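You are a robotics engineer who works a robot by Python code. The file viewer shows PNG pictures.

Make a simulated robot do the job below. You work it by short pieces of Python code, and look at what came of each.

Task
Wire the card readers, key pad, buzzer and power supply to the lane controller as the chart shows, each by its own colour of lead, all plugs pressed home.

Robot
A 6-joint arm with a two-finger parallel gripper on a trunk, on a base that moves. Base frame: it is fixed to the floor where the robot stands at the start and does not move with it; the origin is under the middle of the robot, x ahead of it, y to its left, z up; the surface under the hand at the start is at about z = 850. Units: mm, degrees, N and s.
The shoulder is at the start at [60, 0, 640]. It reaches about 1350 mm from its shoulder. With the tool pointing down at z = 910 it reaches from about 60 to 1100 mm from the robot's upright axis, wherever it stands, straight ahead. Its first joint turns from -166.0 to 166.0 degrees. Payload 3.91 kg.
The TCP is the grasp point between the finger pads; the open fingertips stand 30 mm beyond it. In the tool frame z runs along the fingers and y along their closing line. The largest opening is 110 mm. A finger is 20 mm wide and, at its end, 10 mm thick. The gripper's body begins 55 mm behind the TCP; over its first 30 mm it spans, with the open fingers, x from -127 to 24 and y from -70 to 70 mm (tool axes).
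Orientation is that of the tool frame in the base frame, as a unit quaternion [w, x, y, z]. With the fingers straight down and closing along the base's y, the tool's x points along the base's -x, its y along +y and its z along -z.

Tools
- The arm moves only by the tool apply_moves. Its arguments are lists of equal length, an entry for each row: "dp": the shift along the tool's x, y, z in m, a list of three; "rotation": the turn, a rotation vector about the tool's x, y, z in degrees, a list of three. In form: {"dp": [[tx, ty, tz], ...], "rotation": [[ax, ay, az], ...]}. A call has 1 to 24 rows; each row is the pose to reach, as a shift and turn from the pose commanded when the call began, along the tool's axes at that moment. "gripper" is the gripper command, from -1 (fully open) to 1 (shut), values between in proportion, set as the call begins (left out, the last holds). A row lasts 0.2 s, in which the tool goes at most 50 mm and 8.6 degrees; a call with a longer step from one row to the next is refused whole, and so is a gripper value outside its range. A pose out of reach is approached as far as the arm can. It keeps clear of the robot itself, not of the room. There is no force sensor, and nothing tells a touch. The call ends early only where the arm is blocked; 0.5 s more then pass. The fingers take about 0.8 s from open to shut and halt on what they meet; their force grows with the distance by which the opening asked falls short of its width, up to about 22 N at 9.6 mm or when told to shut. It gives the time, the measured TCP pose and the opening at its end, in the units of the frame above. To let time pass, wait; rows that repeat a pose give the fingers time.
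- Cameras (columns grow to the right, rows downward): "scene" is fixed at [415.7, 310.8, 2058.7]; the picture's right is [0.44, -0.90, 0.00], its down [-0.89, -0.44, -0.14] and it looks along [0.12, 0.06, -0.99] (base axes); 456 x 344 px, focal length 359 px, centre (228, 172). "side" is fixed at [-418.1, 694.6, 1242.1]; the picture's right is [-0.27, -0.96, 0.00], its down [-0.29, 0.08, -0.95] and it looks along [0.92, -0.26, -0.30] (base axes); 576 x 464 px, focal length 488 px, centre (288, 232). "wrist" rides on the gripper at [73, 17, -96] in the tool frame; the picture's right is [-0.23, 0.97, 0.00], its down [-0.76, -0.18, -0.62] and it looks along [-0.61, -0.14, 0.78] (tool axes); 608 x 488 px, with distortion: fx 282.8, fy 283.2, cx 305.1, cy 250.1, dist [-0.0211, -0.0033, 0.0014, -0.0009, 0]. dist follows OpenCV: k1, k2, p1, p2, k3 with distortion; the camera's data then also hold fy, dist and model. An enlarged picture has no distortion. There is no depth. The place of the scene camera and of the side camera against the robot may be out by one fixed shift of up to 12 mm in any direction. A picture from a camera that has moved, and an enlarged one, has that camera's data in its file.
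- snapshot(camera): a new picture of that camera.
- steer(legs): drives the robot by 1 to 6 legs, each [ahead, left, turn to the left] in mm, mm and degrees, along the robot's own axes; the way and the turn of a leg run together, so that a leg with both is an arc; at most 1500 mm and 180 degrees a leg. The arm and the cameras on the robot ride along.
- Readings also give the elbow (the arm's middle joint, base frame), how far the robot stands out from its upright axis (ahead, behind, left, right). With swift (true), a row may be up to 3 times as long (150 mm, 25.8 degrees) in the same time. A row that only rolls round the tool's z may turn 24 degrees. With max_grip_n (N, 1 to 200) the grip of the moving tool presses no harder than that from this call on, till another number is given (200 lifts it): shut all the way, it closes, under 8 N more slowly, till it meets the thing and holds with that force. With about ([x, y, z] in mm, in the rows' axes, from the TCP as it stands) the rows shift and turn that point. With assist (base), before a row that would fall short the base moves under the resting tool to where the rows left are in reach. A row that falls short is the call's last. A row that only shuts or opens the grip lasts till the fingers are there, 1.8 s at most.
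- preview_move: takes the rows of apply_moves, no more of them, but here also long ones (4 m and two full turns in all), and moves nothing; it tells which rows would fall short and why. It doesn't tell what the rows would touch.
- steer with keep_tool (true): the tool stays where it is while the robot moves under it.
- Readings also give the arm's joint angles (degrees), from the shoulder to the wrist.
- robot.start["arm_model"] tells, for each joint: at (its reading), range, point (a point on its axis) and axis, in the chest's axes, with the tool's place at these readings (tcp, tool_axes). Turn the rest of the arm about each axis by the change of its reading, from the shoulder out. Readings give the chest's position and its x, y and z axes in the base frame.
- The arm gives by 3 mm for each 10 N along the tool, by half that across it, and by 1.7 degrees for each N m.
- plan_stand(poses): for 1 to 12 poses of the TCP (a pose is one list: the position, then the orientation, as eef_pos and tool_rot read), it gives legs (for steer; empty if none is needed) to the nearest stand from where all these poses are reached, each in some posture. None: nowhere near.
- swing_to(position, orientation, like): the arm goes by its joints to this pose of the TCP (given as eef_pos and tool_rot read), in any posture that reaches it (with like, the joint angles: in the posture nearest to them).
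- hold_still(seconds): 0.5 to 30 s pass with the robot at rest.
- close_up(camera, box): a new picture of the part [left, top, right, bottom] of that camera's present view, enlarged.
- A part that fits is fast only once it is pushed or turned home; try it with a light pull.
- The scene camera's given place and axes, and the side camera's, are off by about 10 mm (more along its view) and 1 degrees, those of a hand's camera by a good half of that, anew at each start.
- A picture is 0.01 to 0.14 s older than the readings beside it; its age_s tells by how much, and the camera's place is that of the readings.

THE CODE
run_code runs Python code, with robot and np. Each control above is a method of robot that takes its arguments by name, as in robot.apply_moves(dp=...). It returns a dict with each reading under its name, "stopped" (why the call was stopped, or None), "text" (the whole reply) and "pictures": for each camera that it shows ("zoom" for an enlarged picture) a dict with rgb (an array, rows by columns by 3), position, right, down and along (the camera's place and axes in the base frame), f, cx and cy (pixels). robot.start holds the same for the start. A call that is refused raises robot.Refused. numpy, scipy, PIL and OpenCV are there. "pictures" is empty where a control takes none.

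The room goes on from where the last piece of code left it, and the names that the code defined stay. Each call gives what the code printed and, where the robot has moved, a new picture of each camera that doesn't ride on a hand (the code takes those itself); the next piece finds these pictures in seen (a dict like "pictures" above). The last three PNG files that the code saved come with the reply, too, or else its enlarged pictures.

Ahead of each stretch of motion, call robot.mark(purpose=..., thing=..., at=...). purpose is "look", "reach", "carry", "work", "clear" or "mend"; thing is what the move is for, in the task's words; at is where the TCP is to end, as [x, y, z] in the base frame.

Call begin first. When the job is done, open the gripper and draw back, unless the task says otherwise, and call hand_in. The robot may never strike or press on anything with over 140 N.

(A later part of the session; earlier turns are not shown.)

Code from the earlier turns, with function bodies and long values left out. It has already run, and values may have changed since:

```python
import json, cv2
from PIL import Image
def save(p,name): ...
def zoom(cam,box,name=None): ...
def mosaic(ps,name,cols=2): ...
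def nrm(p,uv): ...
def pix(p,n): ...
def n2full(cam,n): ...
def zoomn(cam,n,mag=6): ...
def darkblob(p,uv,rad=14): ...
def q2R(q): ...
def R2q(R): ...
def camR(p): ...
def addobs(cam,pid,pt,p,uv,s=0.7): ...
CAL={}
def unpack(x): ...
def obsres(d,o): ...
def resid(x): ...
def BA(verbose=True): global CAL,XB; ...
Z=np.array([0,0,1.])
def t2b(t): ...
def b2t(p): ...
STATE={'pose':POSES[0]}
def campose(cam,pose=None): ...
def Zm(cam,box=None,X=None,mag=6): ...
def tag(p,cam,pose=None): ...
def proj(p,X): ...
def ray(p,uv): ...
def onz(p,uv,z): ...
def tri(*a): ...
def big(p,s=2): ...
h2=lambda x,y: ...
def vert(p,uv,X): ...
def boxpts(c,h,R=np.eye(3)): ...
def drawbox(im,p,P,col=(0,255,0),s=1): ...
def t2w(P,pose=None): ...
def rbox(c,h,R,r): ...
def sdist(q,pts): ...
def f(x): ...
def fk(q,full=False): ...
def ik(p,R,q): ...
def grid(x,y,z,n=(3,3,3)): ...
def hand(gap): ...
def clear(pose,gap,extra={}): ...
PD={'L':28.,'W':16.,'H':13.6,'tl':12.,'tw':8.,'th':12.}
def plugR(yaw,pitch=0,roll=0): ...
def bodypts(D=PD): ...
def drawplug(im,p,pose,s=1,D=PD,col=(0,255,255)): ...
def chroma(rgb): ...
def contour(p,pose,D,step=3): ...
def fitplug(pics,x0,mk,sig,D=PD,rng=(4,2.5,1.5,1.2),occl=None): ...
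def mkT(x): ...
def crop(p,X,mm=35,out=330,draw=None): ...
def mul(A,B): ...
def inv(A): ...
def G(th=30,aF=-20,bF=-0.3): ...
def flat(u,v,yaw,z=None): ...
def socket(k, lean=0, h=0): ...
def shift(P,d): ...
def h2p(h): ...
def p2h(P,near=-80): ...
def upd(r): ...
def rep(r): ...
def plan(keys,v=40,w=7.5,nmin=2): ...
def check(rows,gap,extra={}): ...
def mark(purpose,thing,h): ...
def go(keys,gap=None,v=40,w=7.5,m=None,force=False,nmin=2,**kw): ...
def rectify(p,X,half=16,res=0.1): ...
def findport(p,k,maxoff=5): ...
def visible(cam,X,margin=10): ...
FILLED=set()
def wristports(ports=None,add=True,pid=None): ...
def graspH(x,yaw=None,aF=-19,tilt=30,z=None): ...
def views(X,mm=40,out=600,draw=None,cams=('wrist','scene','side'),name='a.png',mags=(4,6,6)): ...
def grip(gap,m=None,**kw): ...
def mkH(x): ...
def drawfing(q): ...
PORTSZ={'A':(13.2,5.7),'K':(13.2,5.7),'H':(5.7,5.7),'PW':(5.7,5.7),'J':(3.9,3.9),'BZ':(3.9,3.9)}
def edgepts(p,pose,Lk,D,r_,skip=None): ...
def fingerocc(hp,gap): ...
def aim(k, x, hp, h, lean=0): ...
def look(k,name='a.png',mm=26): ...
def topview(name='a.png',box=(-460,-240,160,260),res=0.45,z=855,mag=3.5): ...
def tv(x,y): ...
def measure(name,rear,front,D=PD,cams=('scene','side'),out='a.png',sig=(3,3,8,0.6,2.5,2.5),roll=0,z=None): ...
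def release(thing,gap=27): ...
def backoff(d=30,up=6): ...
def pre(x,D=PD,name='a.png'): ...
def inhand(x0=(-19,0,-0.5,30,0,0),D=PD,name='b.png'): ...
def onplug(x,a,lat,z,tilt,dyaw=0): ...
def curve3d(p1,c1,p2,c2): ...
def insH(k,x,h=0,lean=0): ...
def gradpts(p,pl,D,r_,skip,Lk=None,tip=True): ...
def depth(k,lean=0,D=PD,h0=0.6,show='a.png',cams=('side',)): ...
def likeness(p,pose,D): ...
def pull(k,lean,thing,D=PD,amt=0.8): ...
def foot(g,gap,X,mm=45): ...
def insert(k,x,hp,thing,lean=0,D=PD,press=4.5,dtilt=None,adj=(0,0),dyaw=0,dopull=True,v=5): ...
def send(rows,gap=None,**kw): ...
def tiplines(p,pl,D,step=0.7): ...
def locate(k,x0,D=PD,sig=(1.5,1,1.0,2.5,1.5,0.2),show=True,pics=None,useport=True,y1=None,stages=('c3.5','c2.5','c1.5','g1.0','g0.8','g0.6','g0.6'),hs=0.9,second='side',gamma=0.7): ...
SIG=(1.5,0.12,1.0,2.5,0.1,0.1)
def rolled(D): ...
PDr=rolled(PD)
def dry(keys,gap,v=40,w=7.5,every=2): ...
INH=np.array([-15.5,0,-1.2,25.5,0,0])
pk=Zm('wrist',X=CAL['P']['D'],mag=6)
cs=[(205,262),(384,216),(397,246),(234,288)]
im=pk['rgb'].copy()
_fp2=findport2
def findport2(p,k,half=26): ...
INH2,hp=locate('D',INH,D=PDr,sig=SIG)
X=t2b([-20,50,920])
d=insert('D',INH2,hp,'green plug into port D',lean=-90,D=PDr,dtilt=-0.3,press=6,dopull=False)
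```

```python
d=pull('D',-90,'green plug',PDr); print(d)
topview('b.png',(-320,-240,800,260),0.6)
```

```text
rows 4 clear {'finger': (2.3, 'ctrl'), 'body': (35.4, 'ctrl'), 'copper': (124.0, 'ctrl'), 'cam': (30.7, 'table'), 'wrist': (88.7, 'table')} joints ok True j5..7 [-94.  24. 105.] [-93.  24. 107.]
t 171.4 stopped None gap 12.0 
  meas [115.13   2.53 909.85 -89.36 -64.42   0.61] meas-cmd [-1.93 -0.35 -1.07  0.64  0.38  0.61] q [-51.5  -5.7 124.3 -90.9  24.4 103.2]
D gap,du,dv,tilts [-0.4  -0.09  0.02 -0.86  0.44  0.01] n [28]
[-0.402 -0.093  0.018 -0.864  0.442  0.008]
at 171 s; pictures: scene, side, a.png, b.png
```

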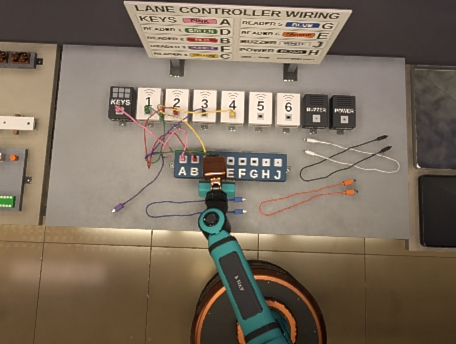

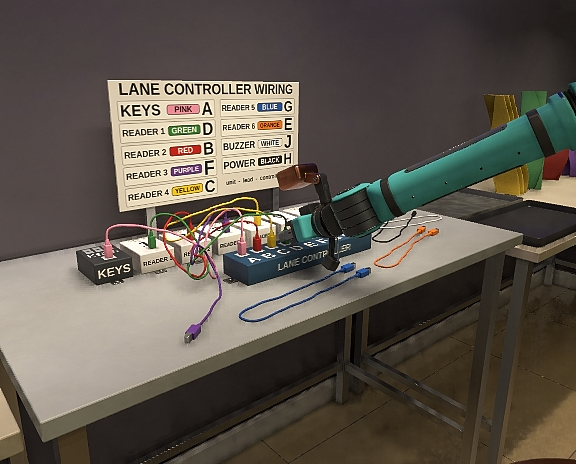

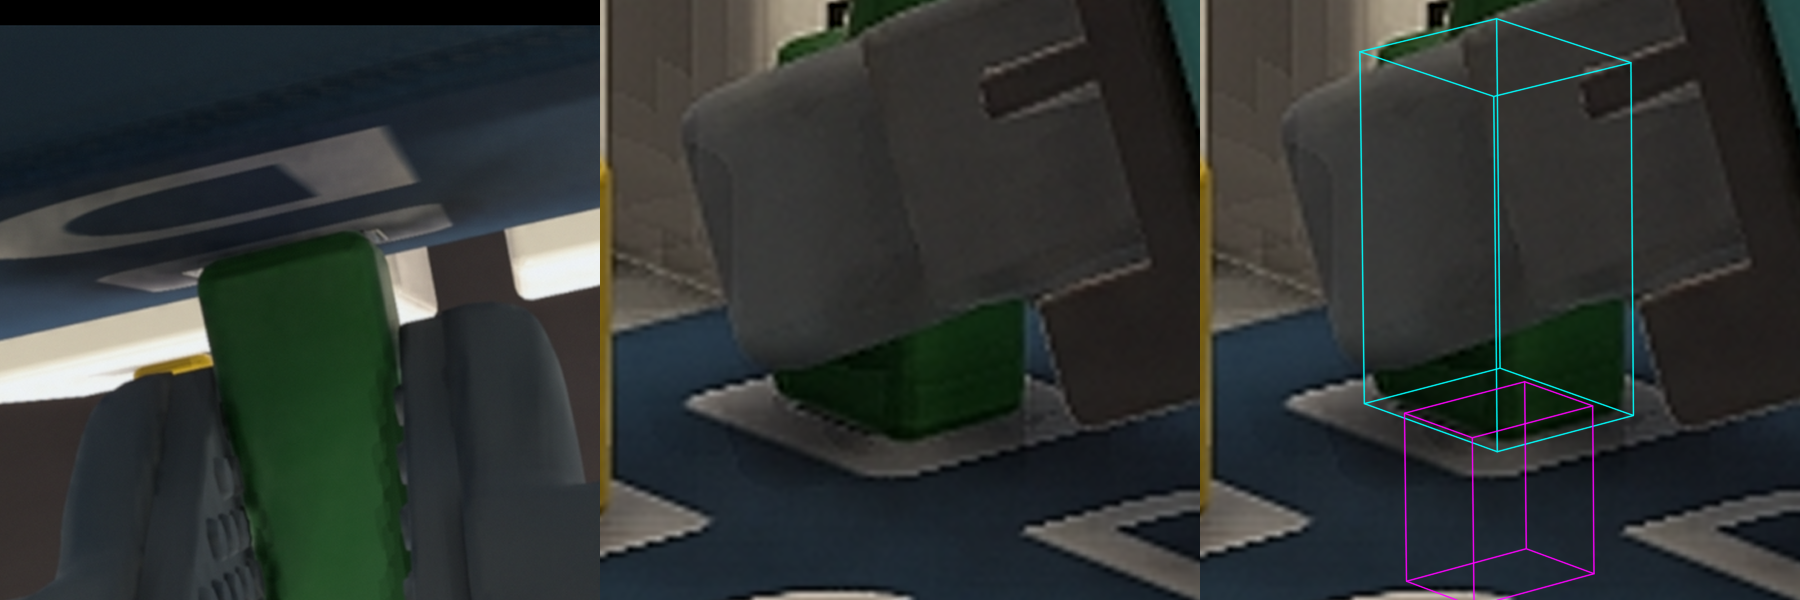

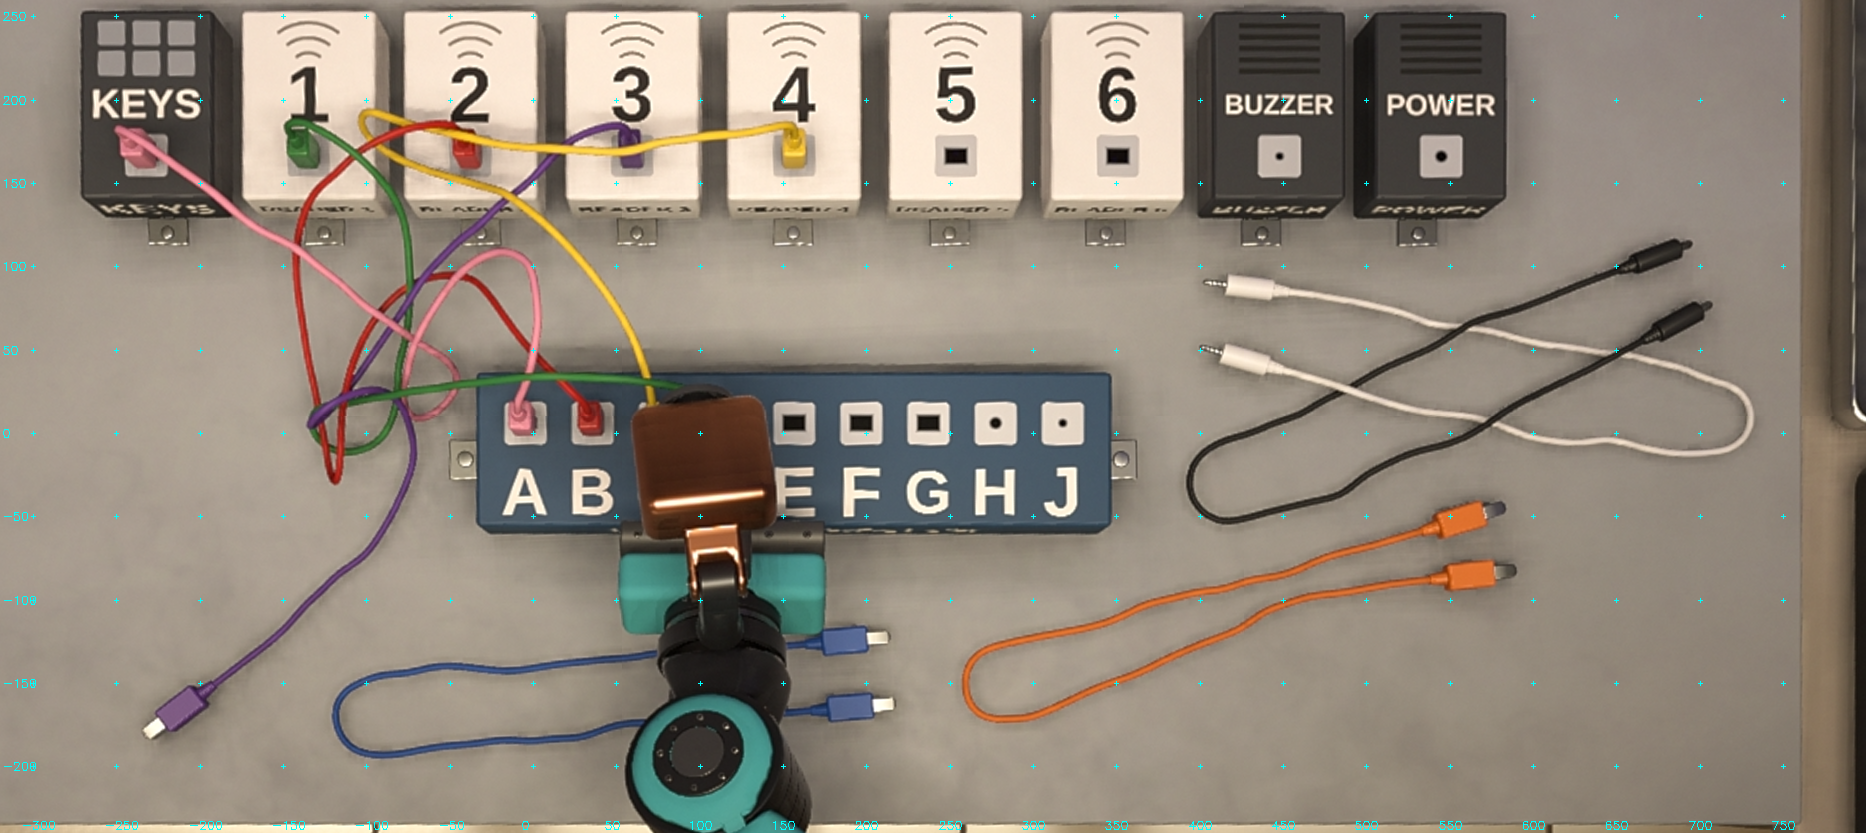

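```python
FILLED.add('D')
STATE['col']='orange'
xo=measure('O1',(543,-55),(569,-48),D=PD,out='a.png')
g=graspH(xo,aF=-19,tilt=30,z=855.8)-np.array([-0.5,-0.5,0,0,0,0])
keys=[backoff(32,8),[170,-90,965,-75,-45,0],[420,-95,945,-15,8,0],g+[0,0,24,0,0,0]]
dry(keys,32)
print(clear(h2p(g),30))
INH=np.array([-19,0,-0.5,30,0,0]); hov=insH('E',INH,22,0); print(hov, clear(h2p(insH('E',INH,0,0)),27))
```

```text
O1 [568.59 -48.42  15.59 855.5   -0.73  -4.79] [59, 59] 0.26
0 [117. -14. 924. -90. -65.   0.] [-52.  -8. 125. -89.  25. 101.] ('finger', (20.9, 'ctrl'))
2 [136. -68. 955. -84. -57.   0.] [-50. -15. 125. -50.  22.  59.] ('finger', (54.0, 'ctrl'))
4 [168. -90. 965. -76. -46.   0.] [-42. -17. 121.  -5.  30.   7.] ('finger', (70.5, 'ctrl'))
6 [206. -92. 964. -66. -35.  -0.] [-34. -15. 117.  12.  44. -21.] ('finger', (70.6, 'ctrl'))
8 [249. -93. 962. -55. -25.  -0.] [-28. -12. 112.  15.  58. -37.] ('finger', (69.1, 'ctrl'))
10 [295. -94. 959. -44. -16.   0.] [-24.  -8. 108.  12.  70. -49.] ('finger', (66.3, 'ctrl'))
12 [342. -95. 955. -33.  -6.  -0.] [-21.  -5. 105.   6.  77. -61.] ('finger', (62.6, 'ctrl'))
14 [390. -95. 949. -22.   3.   0.] [-20.  -4. 103.  -2.  81. -72.] ('finger', (72.7, 'ctrl'))
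16 [439. -94. 941. -11.  11.  -0.] [-19.  -3. 104. -11.  80. -83.] ('finger', (89.8, 'table'))
18 [488. -80. 918.   1.  20.  -0.] [-17.  -2. 106. -20.  74. -93.] ('copper', (52.7, 'ctrl'))
20 [539. -58. 887.  13.  28.  -0.] [ -15.   -1.  110.  -29.   63. -101.] ('finger', (33.3, 'table'))
21 [551. -53. 880.  16.  30.   0.] [ -14.   -0.  111.  -31.   60. -102.] ('finger', (25.8, 'table'))
{'finger': (1.8, 'table'), 'body': (68.4, 'table'), 'copper': (9.5, 'table'), 'cam': (158.2, 'table'), 'wrist': (122.3, 'ctrl')}
[155.586  -0.109 935.037   0.    -60.      0.   ] {'finger': (10.4, 'ctrl'), 'body': (40.8, 'ctrl'), 'copper': (133.6, 'ctrl'), 'cam': (7.9, 'ctrl'), 'wrist': (67.0, 'ctrl')}
at 171 s; pictures: a.png
```

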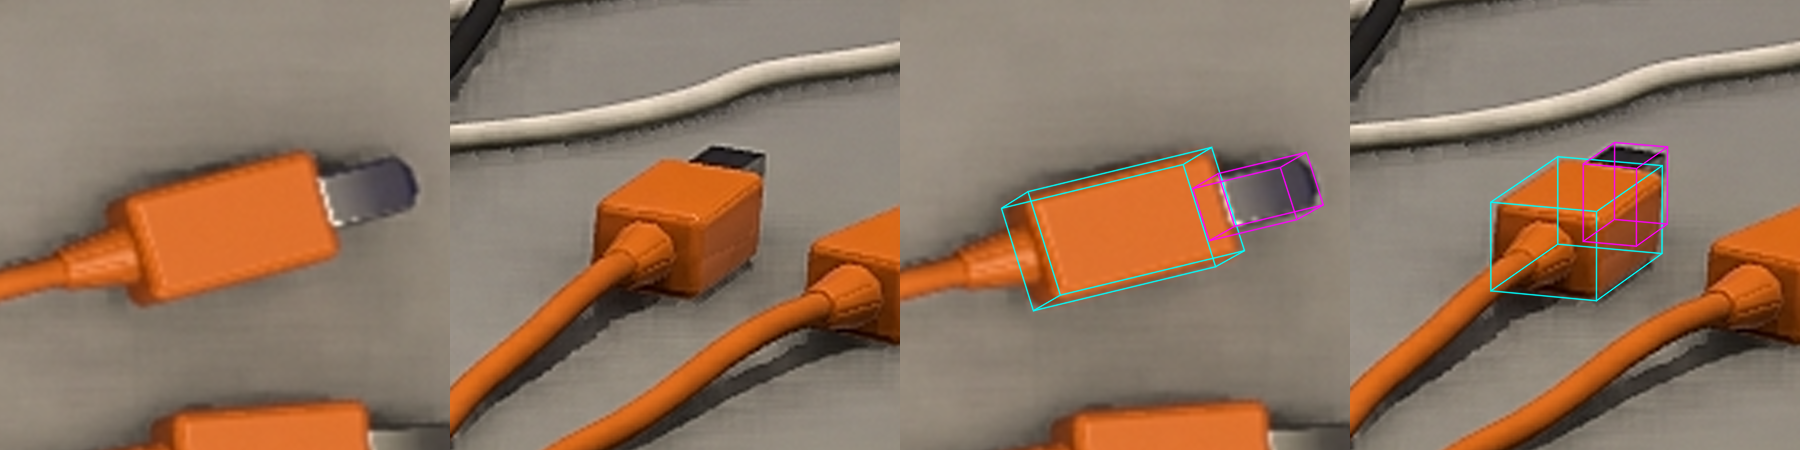

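```python
release('green plug',27)
keys=[backoff(32,8),[160,-85,962,-78,-42,0],[420,-95,945,-15,8,0],g+[0,0,24,0,0,0]]
r=go(keys,gap=28,v=[25,40,45,40],w=8,m=('reach','orange plug'))
y=pre(xo,PD,'a.png')
X=CAL['P']['C']+10*Z; mosaic([crop(Zm('side',X=X),X,70,800)],'b.png',1)
```

```text
t 172.0 stopped None gap 27.2 
  meas [115.63   1.97 912.37 -89.52 -64.26   0.61] meas-cmd [-1.43 -0.91  1.45  0.48  0.54  0.61] q [-51.6  -5.7 124.2 -90.4  24.4 102.7]
rows 21 clear {'finger': (16.3, 'ctrl'), 'body': (52.9, 'ctrl'), 'copper': (33.5, 'table'), 'cam': (44.8, 'table'), 'wrist': (102.7, 'table')} joints ok True j5..7 [ -90.   24. -102.] [ 11.  81. 103.]
t 177.5 stopped None gap 27.8 
  meas [549.71 -54.72 882.79  15.53  29.91  -0.29] meas-cmd [-1.08 -1.7   2.99 -0.05 -0.09 -0.29] q [ -14.7   -0.6  110.8  -31.4   60.3 -101.6]
plug [569.63 -47.03  16.32 858.4   -1.36   0.03] [63] aF -19.77 lateral -0.46 dyaw -0.7
at 177 s; pictures: scene, side, a.png, b.png
```

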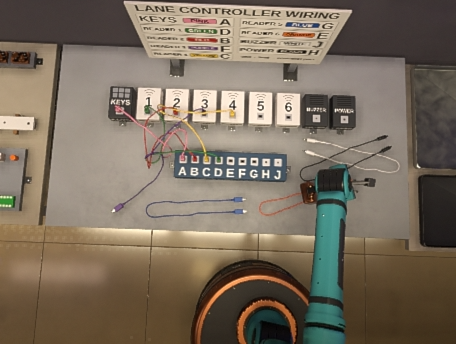

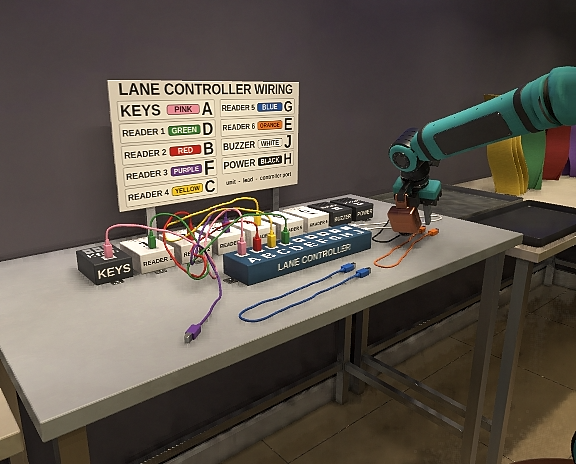

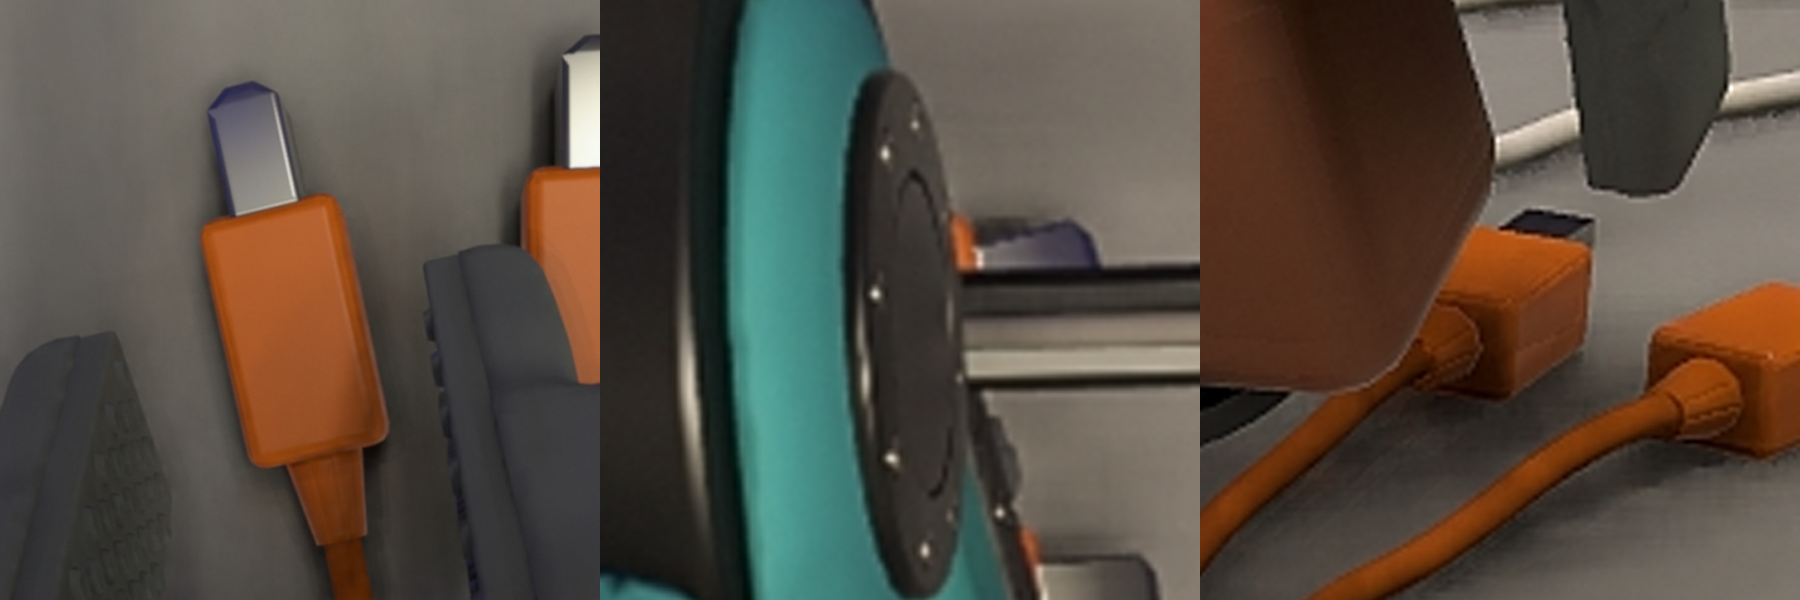

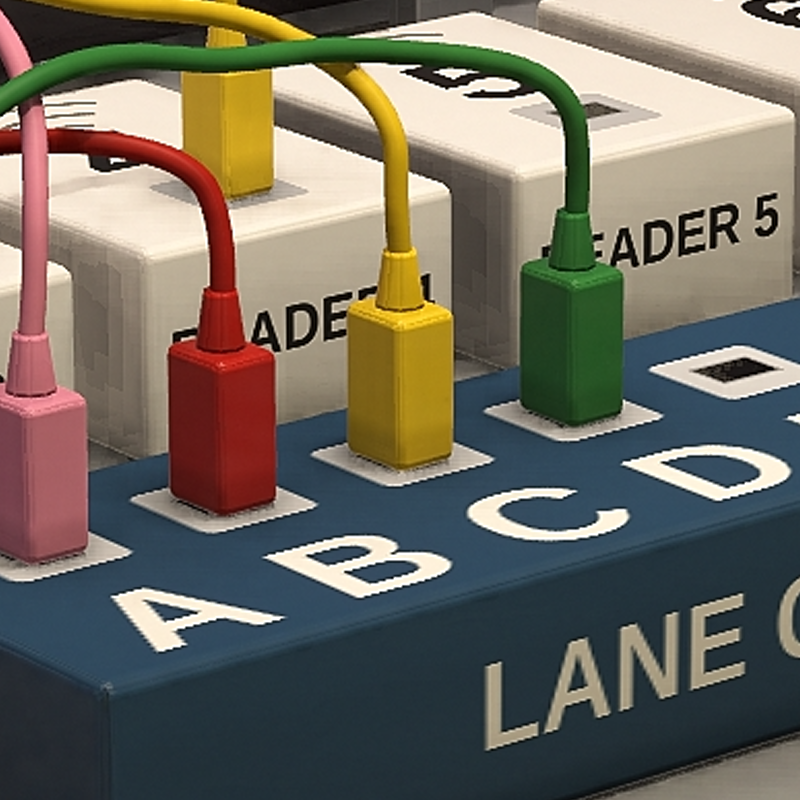

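```python
X=t2w([-8,0,0],mkT(xo)); pw=Zm('wrist',X=X,mag=4.5); ps=Zm('side',X=X+10*Z)
qs=[]
q=crop(pw,X,34,800); drawplug(q['rgb'],q,mkT(np.r_[y[:3],855.5,0,0]),D=PD); qs.append(q)
q=crop(ps,X+15*Z,40,800)
for sg in (1,-1): drawbox(q['rgb'],q,t2w(boxpts(np.array([0,sg*(28/2+5),25]),np.array([10,5,5])),STATE['cmd']),(255,255,0))
drawplug(q['rgb'],q,mkT(xo),D=PD); qs.append(q); mosaic(qs,'a.png',2)
r=robot.snapshot(camera='side'); print({k:v for k,v in r.items() if k not in('pictures','text')})
```

```text
{'stopped': None, 'taken': ''}
at 177 s; pictures: a.png
```

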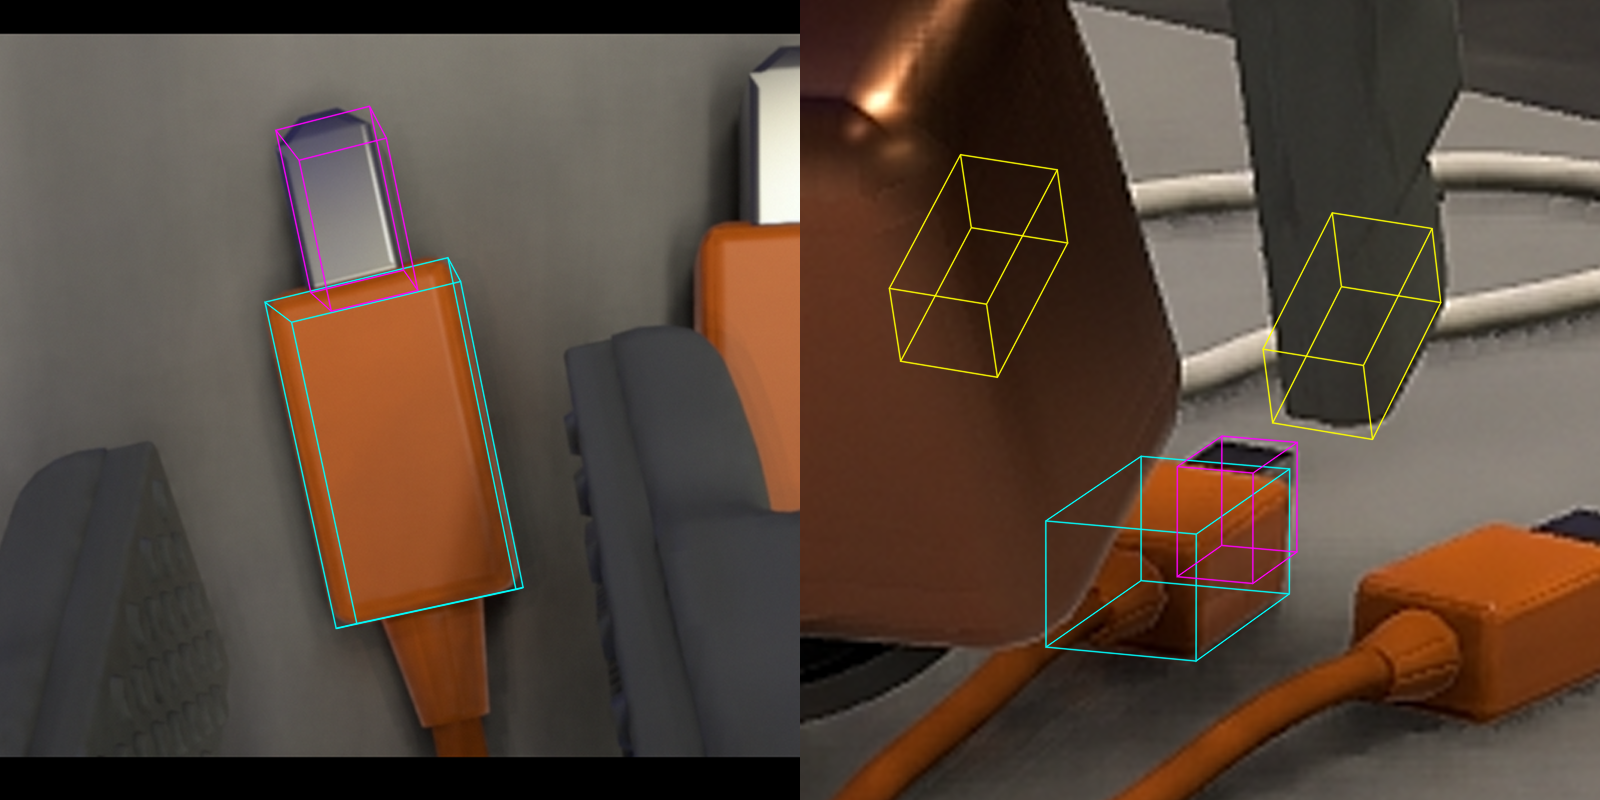

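```python
y2=y.copy(); y2[:2]=[569.4,-47.4]; y2[2]=16
g=graspH(y2,aF=-19,tilt=30,z=855.8)
r=go([g],v=14,m=('reach','orange plug'),force=True)
r=grip(0)
INH=inhand((-19,0,-0.5,30,0,0),PD,'b.png')
hov=insH('E',[INH[0],0,-0.6,29.5,0,0],22,0); print(hov)
keys=[g+[-10,-2,35,0,-4,0],[440,-70,985,12,-12,0],[270,-45,1005,4,-48,0],hov+[8,-4,34,0,0,0],hov]
dry(keys,15)
```

```text
rows 3 clear {'finger': (1.8, 'table'), 'body': (68.4, 'table'), 'copper': (9.5, 'table'), 'cam': (158.2, 'table'), 'wrist': (122.5, 'ctrl')} joints ok True j5..7 [ -32.   57. -102.] [ -31.   59. -101.]
t 178.3 stopped None gap 28.1 
  meas [549.78 -54.26 866.72  16.24  30.74  -0.88] meas-cmd [-1.36 -1.62 10.92  0.24  0.74 -0.88] q [ -14.9   -0.1  112.1  -33.    58.8 -100.4]
t 179.2 stopped None gap 15.0 
  meas [550.41 -53.45 862.92  16.08  30.76  -0.3 ] meas-cmd [-0.73 -0.81  7.12  0.08  0.76 -0.3 ] q [ -14.8   -0.2  112.6  -33.    57.9 -100.1]
inhand [-19.11  -0.28   3.77  29.98  -0.64   0.07] [51] 0.12
[155.486  -0.109 935.15    0.    -60.5    -0.   ]
0 [546. -54. 877.  16.  28.   0.] [ -14.   -0.  111.  -29.   60. -104.] ('finger', (23.0, 'table'))
2 [512. -61. 936.  15.  14.   0.] [ -12.   -1.  103.  -13.   72. -114.] ('finger', (84.6, 'table'))
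4 [474. -68. 970.  14.  -1.   0.] [ -11.    0.   97.    1.   83. -117.] ('finger', (120.7, 'table'))
6 [428. -70. 988.  11. -15.  -0.] [ -10.    1.   95.   14.   91. -117.] ('finger', (121.0, 'ctrl'))
8 [367. -63. 998.   9. -30.  -0.] [ -11.    2.   95.   28.   94. -113.] ('finger', (104.1, 'ctrl'))
10 [ 292.  -50. 1005.    5.  -44.    0.] [ -13.    3.   98.   43.   93. -109.] ('finger', (103.6, 'ctrl'))
12 [214. -26. 996.   2. -56.   0.] [ -18.    4.  101.   55.   88. -107.] ('finger', (94.0, 'ctrl'))
14 [158.  -1. 953.   0. -60.  -0.] [ -22.    7.  104.   62.   82. -110.] ('cam', (46.1, 'ctrl'))
15 [155.  -0. 935.   0. -60.  -0.] [ -22.    8.  105.   62.   81. -111.] ('cam', (28.5, 'ctrl'))
at 179 s; pictures: scene, side, b.png
```

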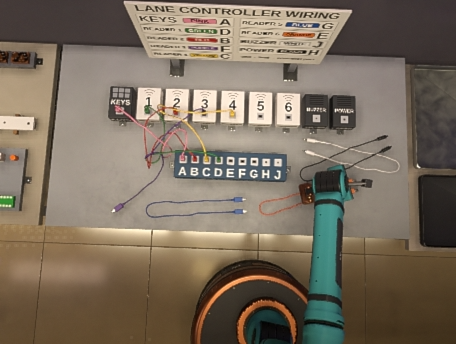

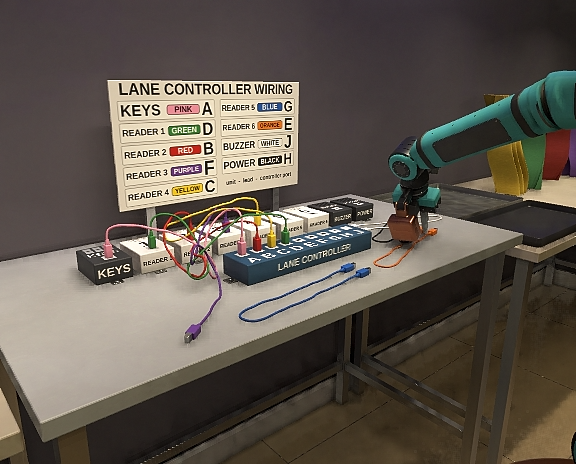

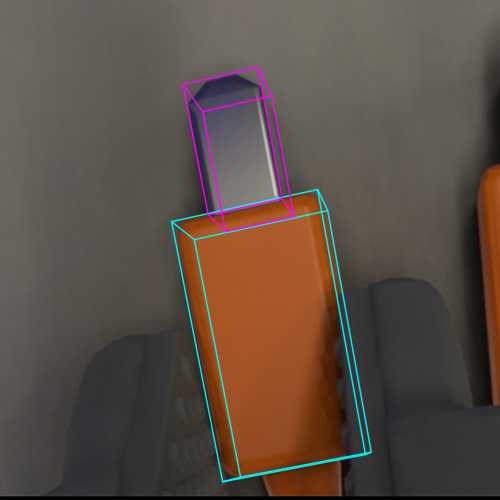

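```python
X=t2w([-8,0,0],mkT(xo)); STATE['pose']=STATE['meas']
pw=Zm('wrist',X=t2b([560,-65,855]),mag=2.5); ps=Zm('side',X=X+10*Z); STATE['pose']=STATE['cmd']
q=crop(ps,t2b([555,-65,860]),45,900)
for sg in (1,-1): drawbox(q['rgb'],q,t2w(boxpts(np.array([0,sg*(15/2+5),25]),np.array([10,5,5])),STATE['cmd']),(255,255,0))
mosaic([crop(pw,t2b([560,-65,855]),55,900),q],'a.png',2)
```

```text
at 179 s; pictures: a.png
```

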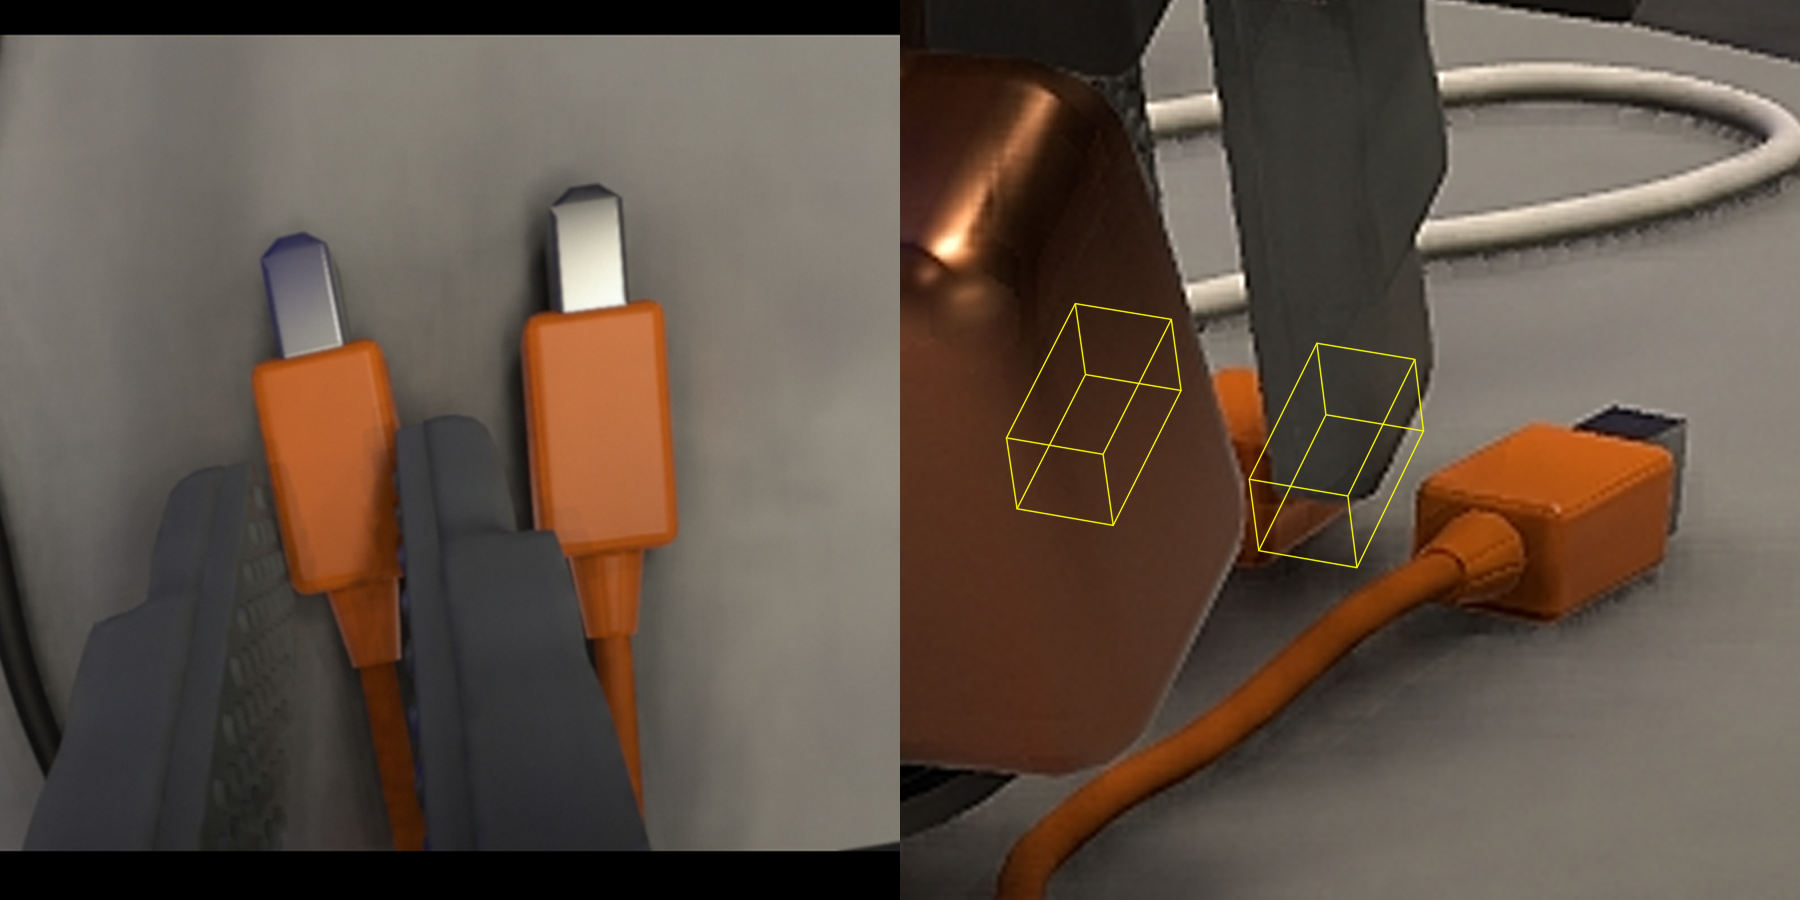

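```python
mark('mend','orange plug',g)
r=send([STATE['cmd']]*2,19.5)
r=grip(0)
INH=inhand((-19,0,-0.5,30,0,0),PD,'b.png')
```

```text
t 179.9 stopped None gap 19.9 
  meas [550.33 -53.55 858.37  15.98  30.18  -0.15] meas-cmd [-0.81 -0.91  2.57 -0.02  0.18 -0.15] q [ -14.6   -0.1  112.8  -32.5   57.6 -100.4]
t 180.5 stopped None gap 15.0 
  meas [550.42 -53.59 858.27  15.98  30.18  -0.15] meas-cmd [-0.72 -0.95  2.47 -0.02  0.18 -0.15] q [ -14.6   -0.1  112.8  -32.5   57.6 -100.4]
inhand [-19.09  -0.3   -0.76  29.86  -0.95  -0.23] [51] 0.27
at 181 s; pictures: scene, side, b.png
```

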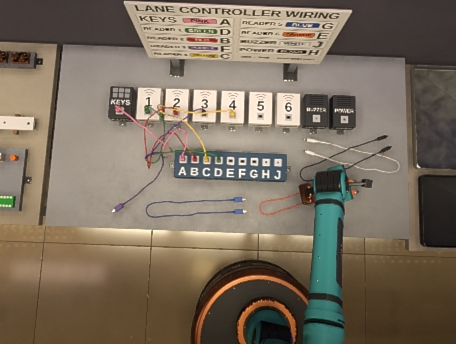

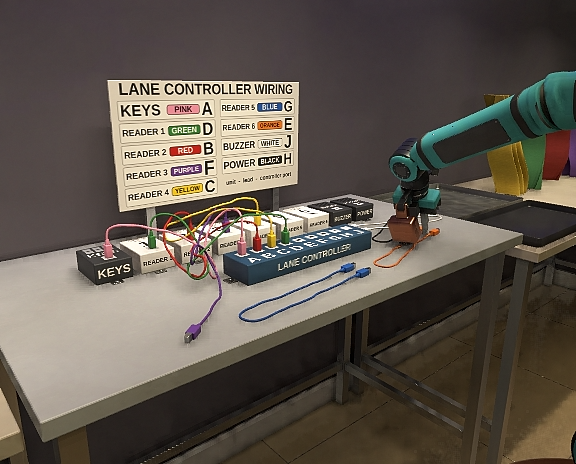

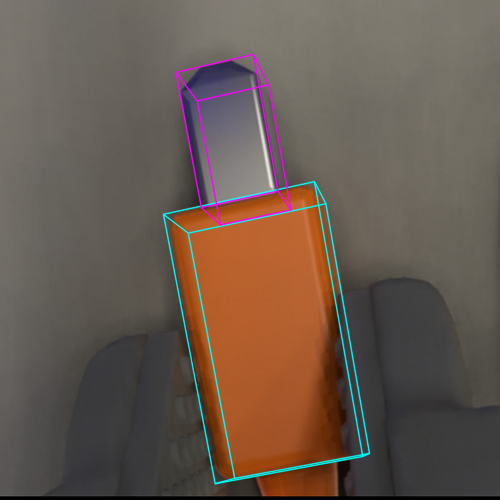

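```python
INH=np.array([-19.1,0,-0.3,29.8,0,0]); hov=insH('E',INH,22,0)
keys=[g+[-10,-2,35,0,-4,0],[440,-70,985,12,-12,0],[270,-50,1005,4,-48,0],hov+[8,-5,34,0,0,0],hov]
r=go(keys,v=[25,36,36,28,14],w=7,m=('carry','orange plug'))
topview('b.png',(-100,-240,800,260),0.6)
INH2,hp=locate('E',INH,D=PD,sig=SIG)
```

```text
rows 21 clear {'finger': (14.7, 'table'), 'body': (62.6, 'ctrl'), 'copper': (24.9, 'table'), 'cam': (29.4, 'ctrl'), 'wrist': (88.4, 'ctrl')} joints ok True j5..7 [ -30.   59. -118.] [  62.   94. -103.]
t 185.8 stopped None gap 14.9 
  meas [155.71   0.37 935.82  -0.75 -59.82  -0.8 ] meas-cmd [-0.08  0.47  0.68 -0.75  0.38 -0.8 ] q [ -22.8    7.4  104.9   61.2   80.5 -110.1]
port in wrist [-1.98 -0.04 13.19  9.15]
n [53, 74] inhand [-19.5   -0.08   2.35  28.97   0.01  -0.01] true-cmd [-0.64  0.34 -0.87 -0.05  0.01 -0.05] dil [ 0.31  0.22  0.32 -0.02  0.07  0.27  0.13  0.  ]
tip-socket [-2.82  0.26  7.7 ] axis lean uv deg [ 0.83 -0.02] b dir -0.0
at 186 s; pictures: scene, side, b.png, a.png
```

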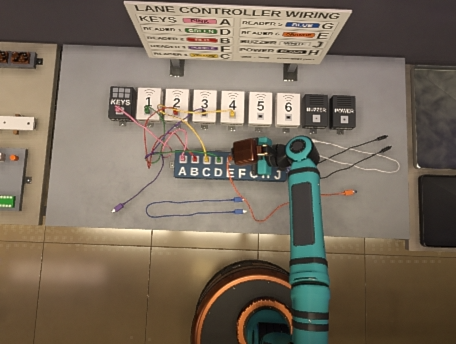

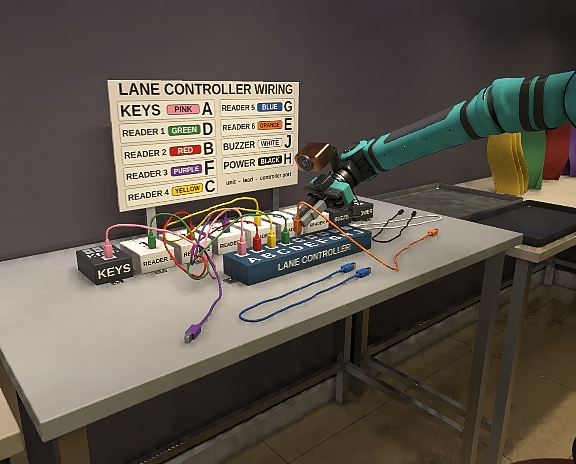

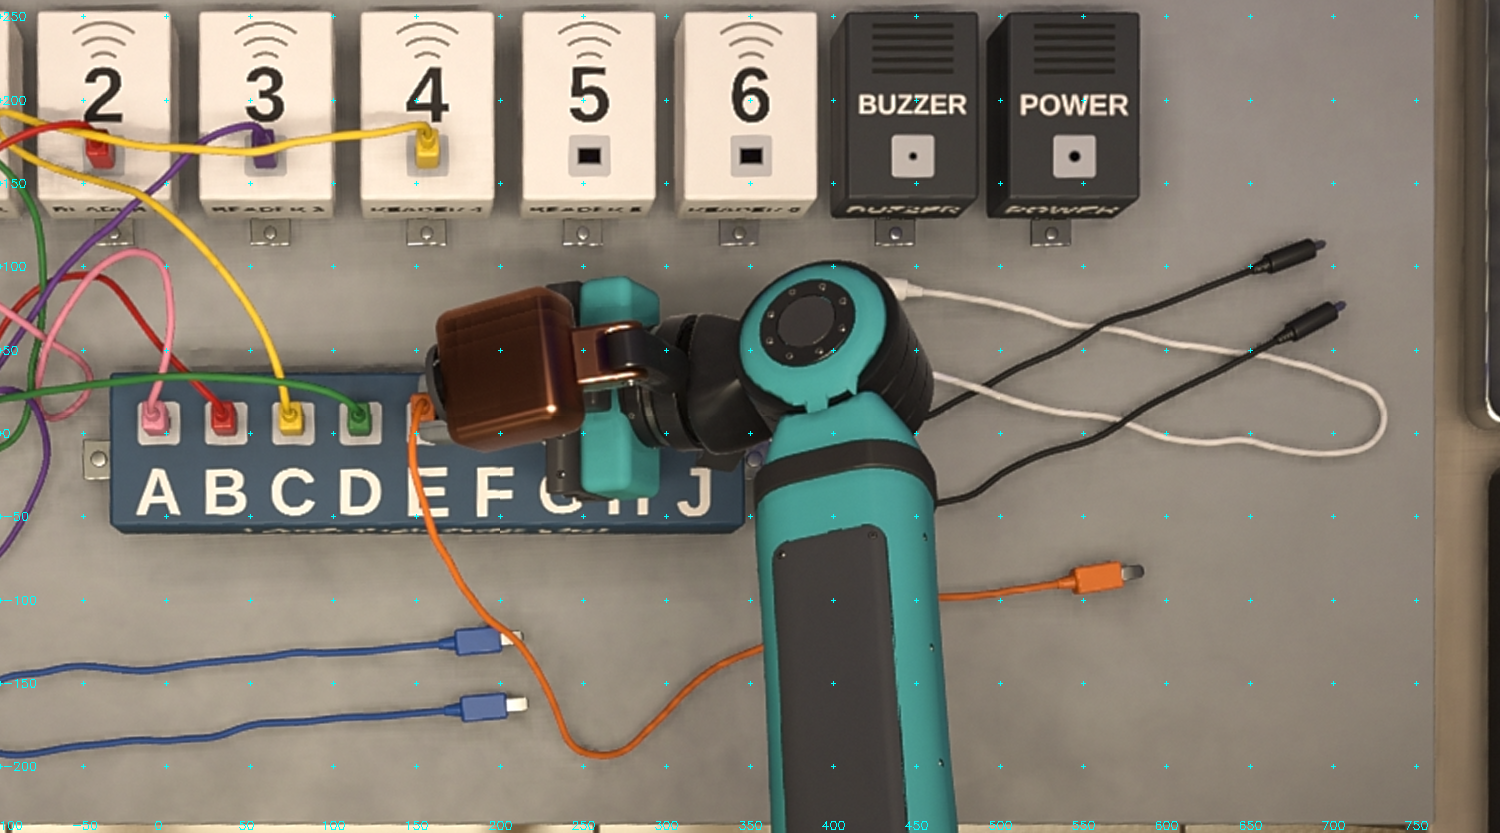

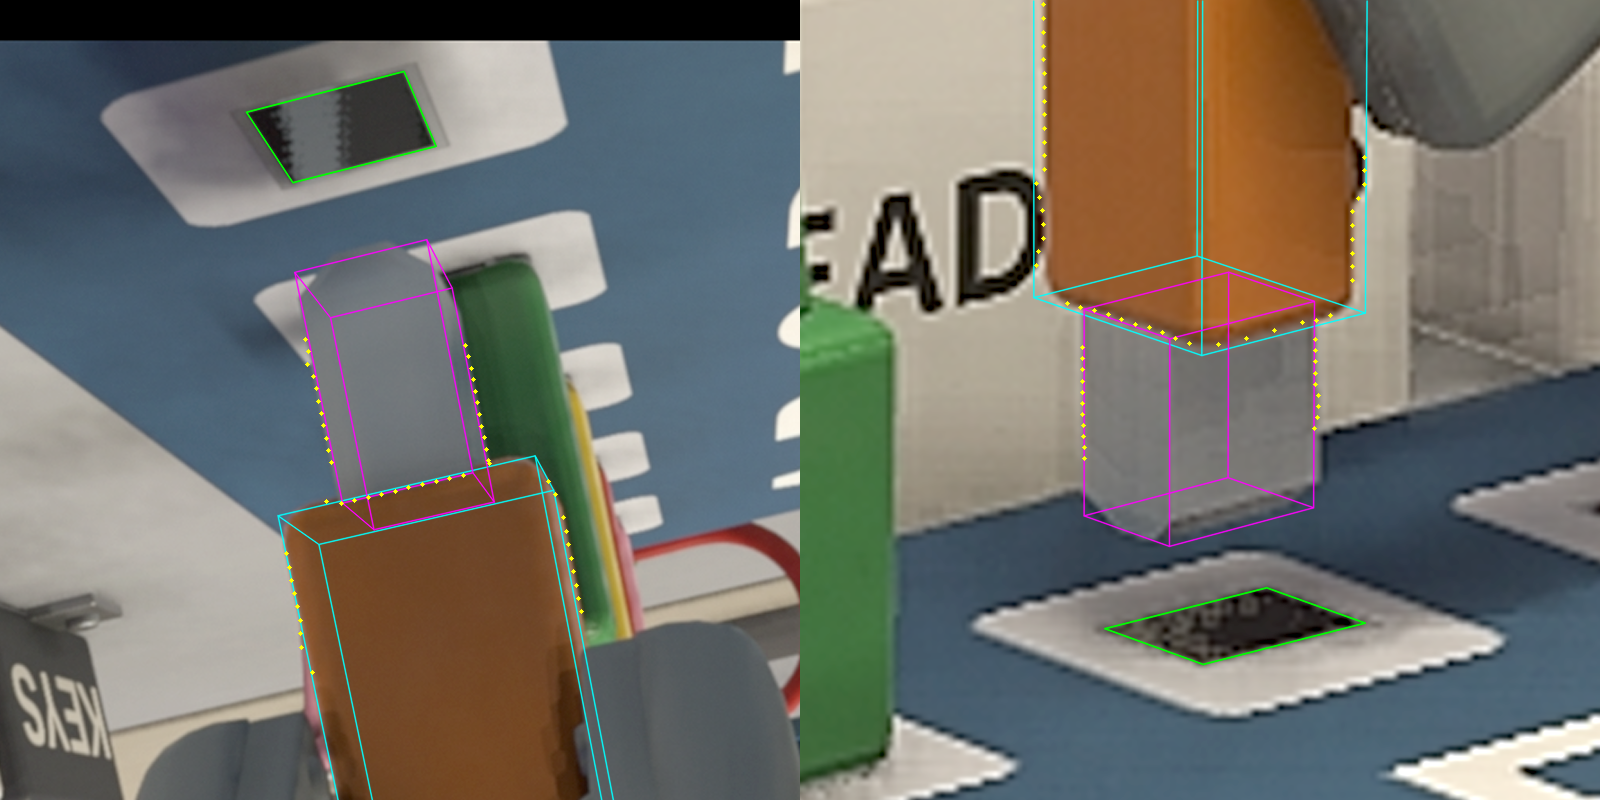

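```python
d=insert('E',INH2,hp,'orange plug into port E',lean=0,D=PD,dtilt=-0.4,press=5,dopull=False); print(d)
```

```text
dtilt -0.4 k0 [158.83  -0.37 914.43   0.   -60.6    0.  ]
rows 8 clear {'finger': (6.7, 'ctrl'), 'body': (36.2, 'ctrl'), 'copper': (129.8, 'ctrl'), 'cam': (2.5, 'ctrl'), 'wrist': (61.5, 'ctrl')} joints ok True j5..7 [  62.   80. -114.] [  62.   81. -112.]
t 187.8 stopped None gap 14.9 
  meas [158.55  -0.02 914.77   0.33 -61.02   0.48] meas-cmd [-0.28  0.34  5.34  0.33 -0.42  0.48] q [ -22.3    8.   106.9   62.7   79.6 -113.3]
E gap,du,dv,tilts [-0.38  0.12 -0.02  0.41 -0.33  0.01] n [52]
[-0.384  0.12  -0.023  0.414 -0.334  0.011]
at 188 s; pictures: scene, side, b.png
```

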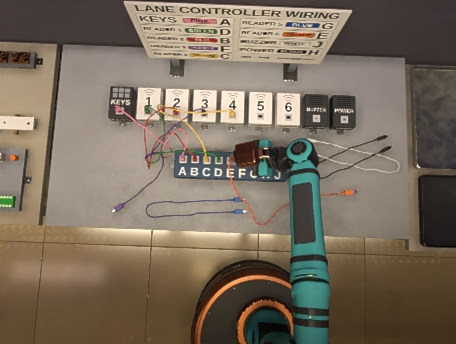

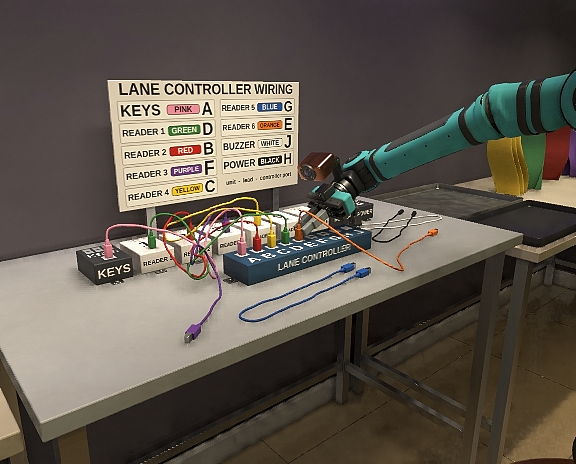

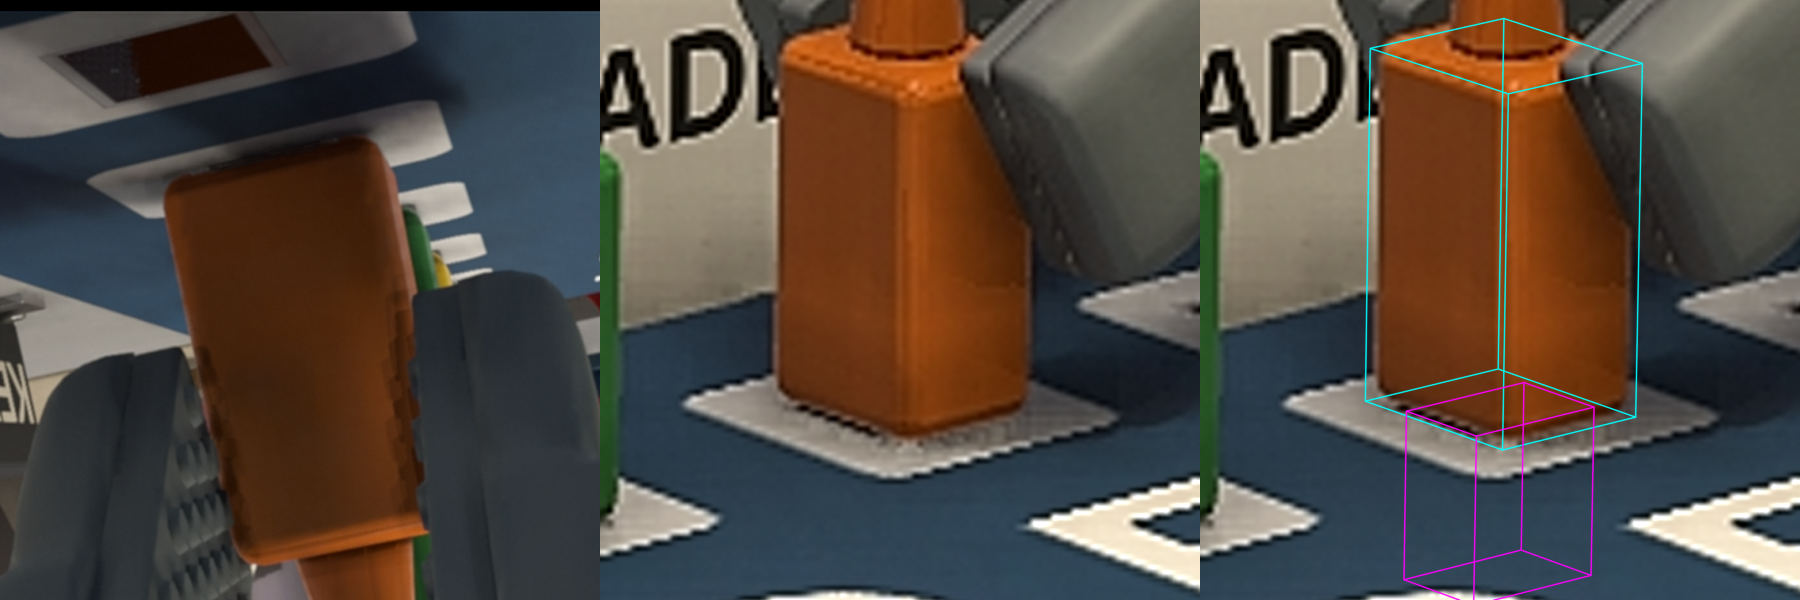

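```python
d=pull('E',0,'orange plug',PD); print(d)
STATE['col']='purple'
xp=measure('P1',(-200,-156),(-221,-172),D=PD,out='b.png',sig=(3,3,8,0.6,4,8))
X=t2b([-100,0,900]); mosaic([crop(Zm('side',X=X,mag=3.5),X,150,900),crop(Zm('scene',X=X,mag=4),X,150,900)],'c.png',2)
```

```text
rows 3 clear {'finger': (8.3, 'ctrl'), 'body': (37.8, 'ctrl'), 'copper': (131.4, 'ctrl'), 'cam': (4.1, 'ctrl'), 'wrist': (63.1, 'ctrl')} joints ok True j5..7 [  62.   80. -114.] [  62.   80. -113.]
t 188.5 stopped None gap 14.9 
  meas [158.24   0.17 914.78  -0.23 -60.62  -0.23] meas-cmd [-0.59  0.53 -0.45 -0.23 -0.02 -0.23] q [ -22.4    8.   106.7   62.1   79.7 -112.7]
E gap,du,dv,tilts [-0.29  0.01 -0.    0.01 -0.47 -0.01] n [59]
[-0.285  0.012 -0.005  0.01  -0.466 -0.009]
P1 [-221.06 -173.02 -143.21  855.08    0.73    1.6 ] [58, 47] 0.45
at 188 s; pictures: scene, side, a.png, b.png, c.png
```

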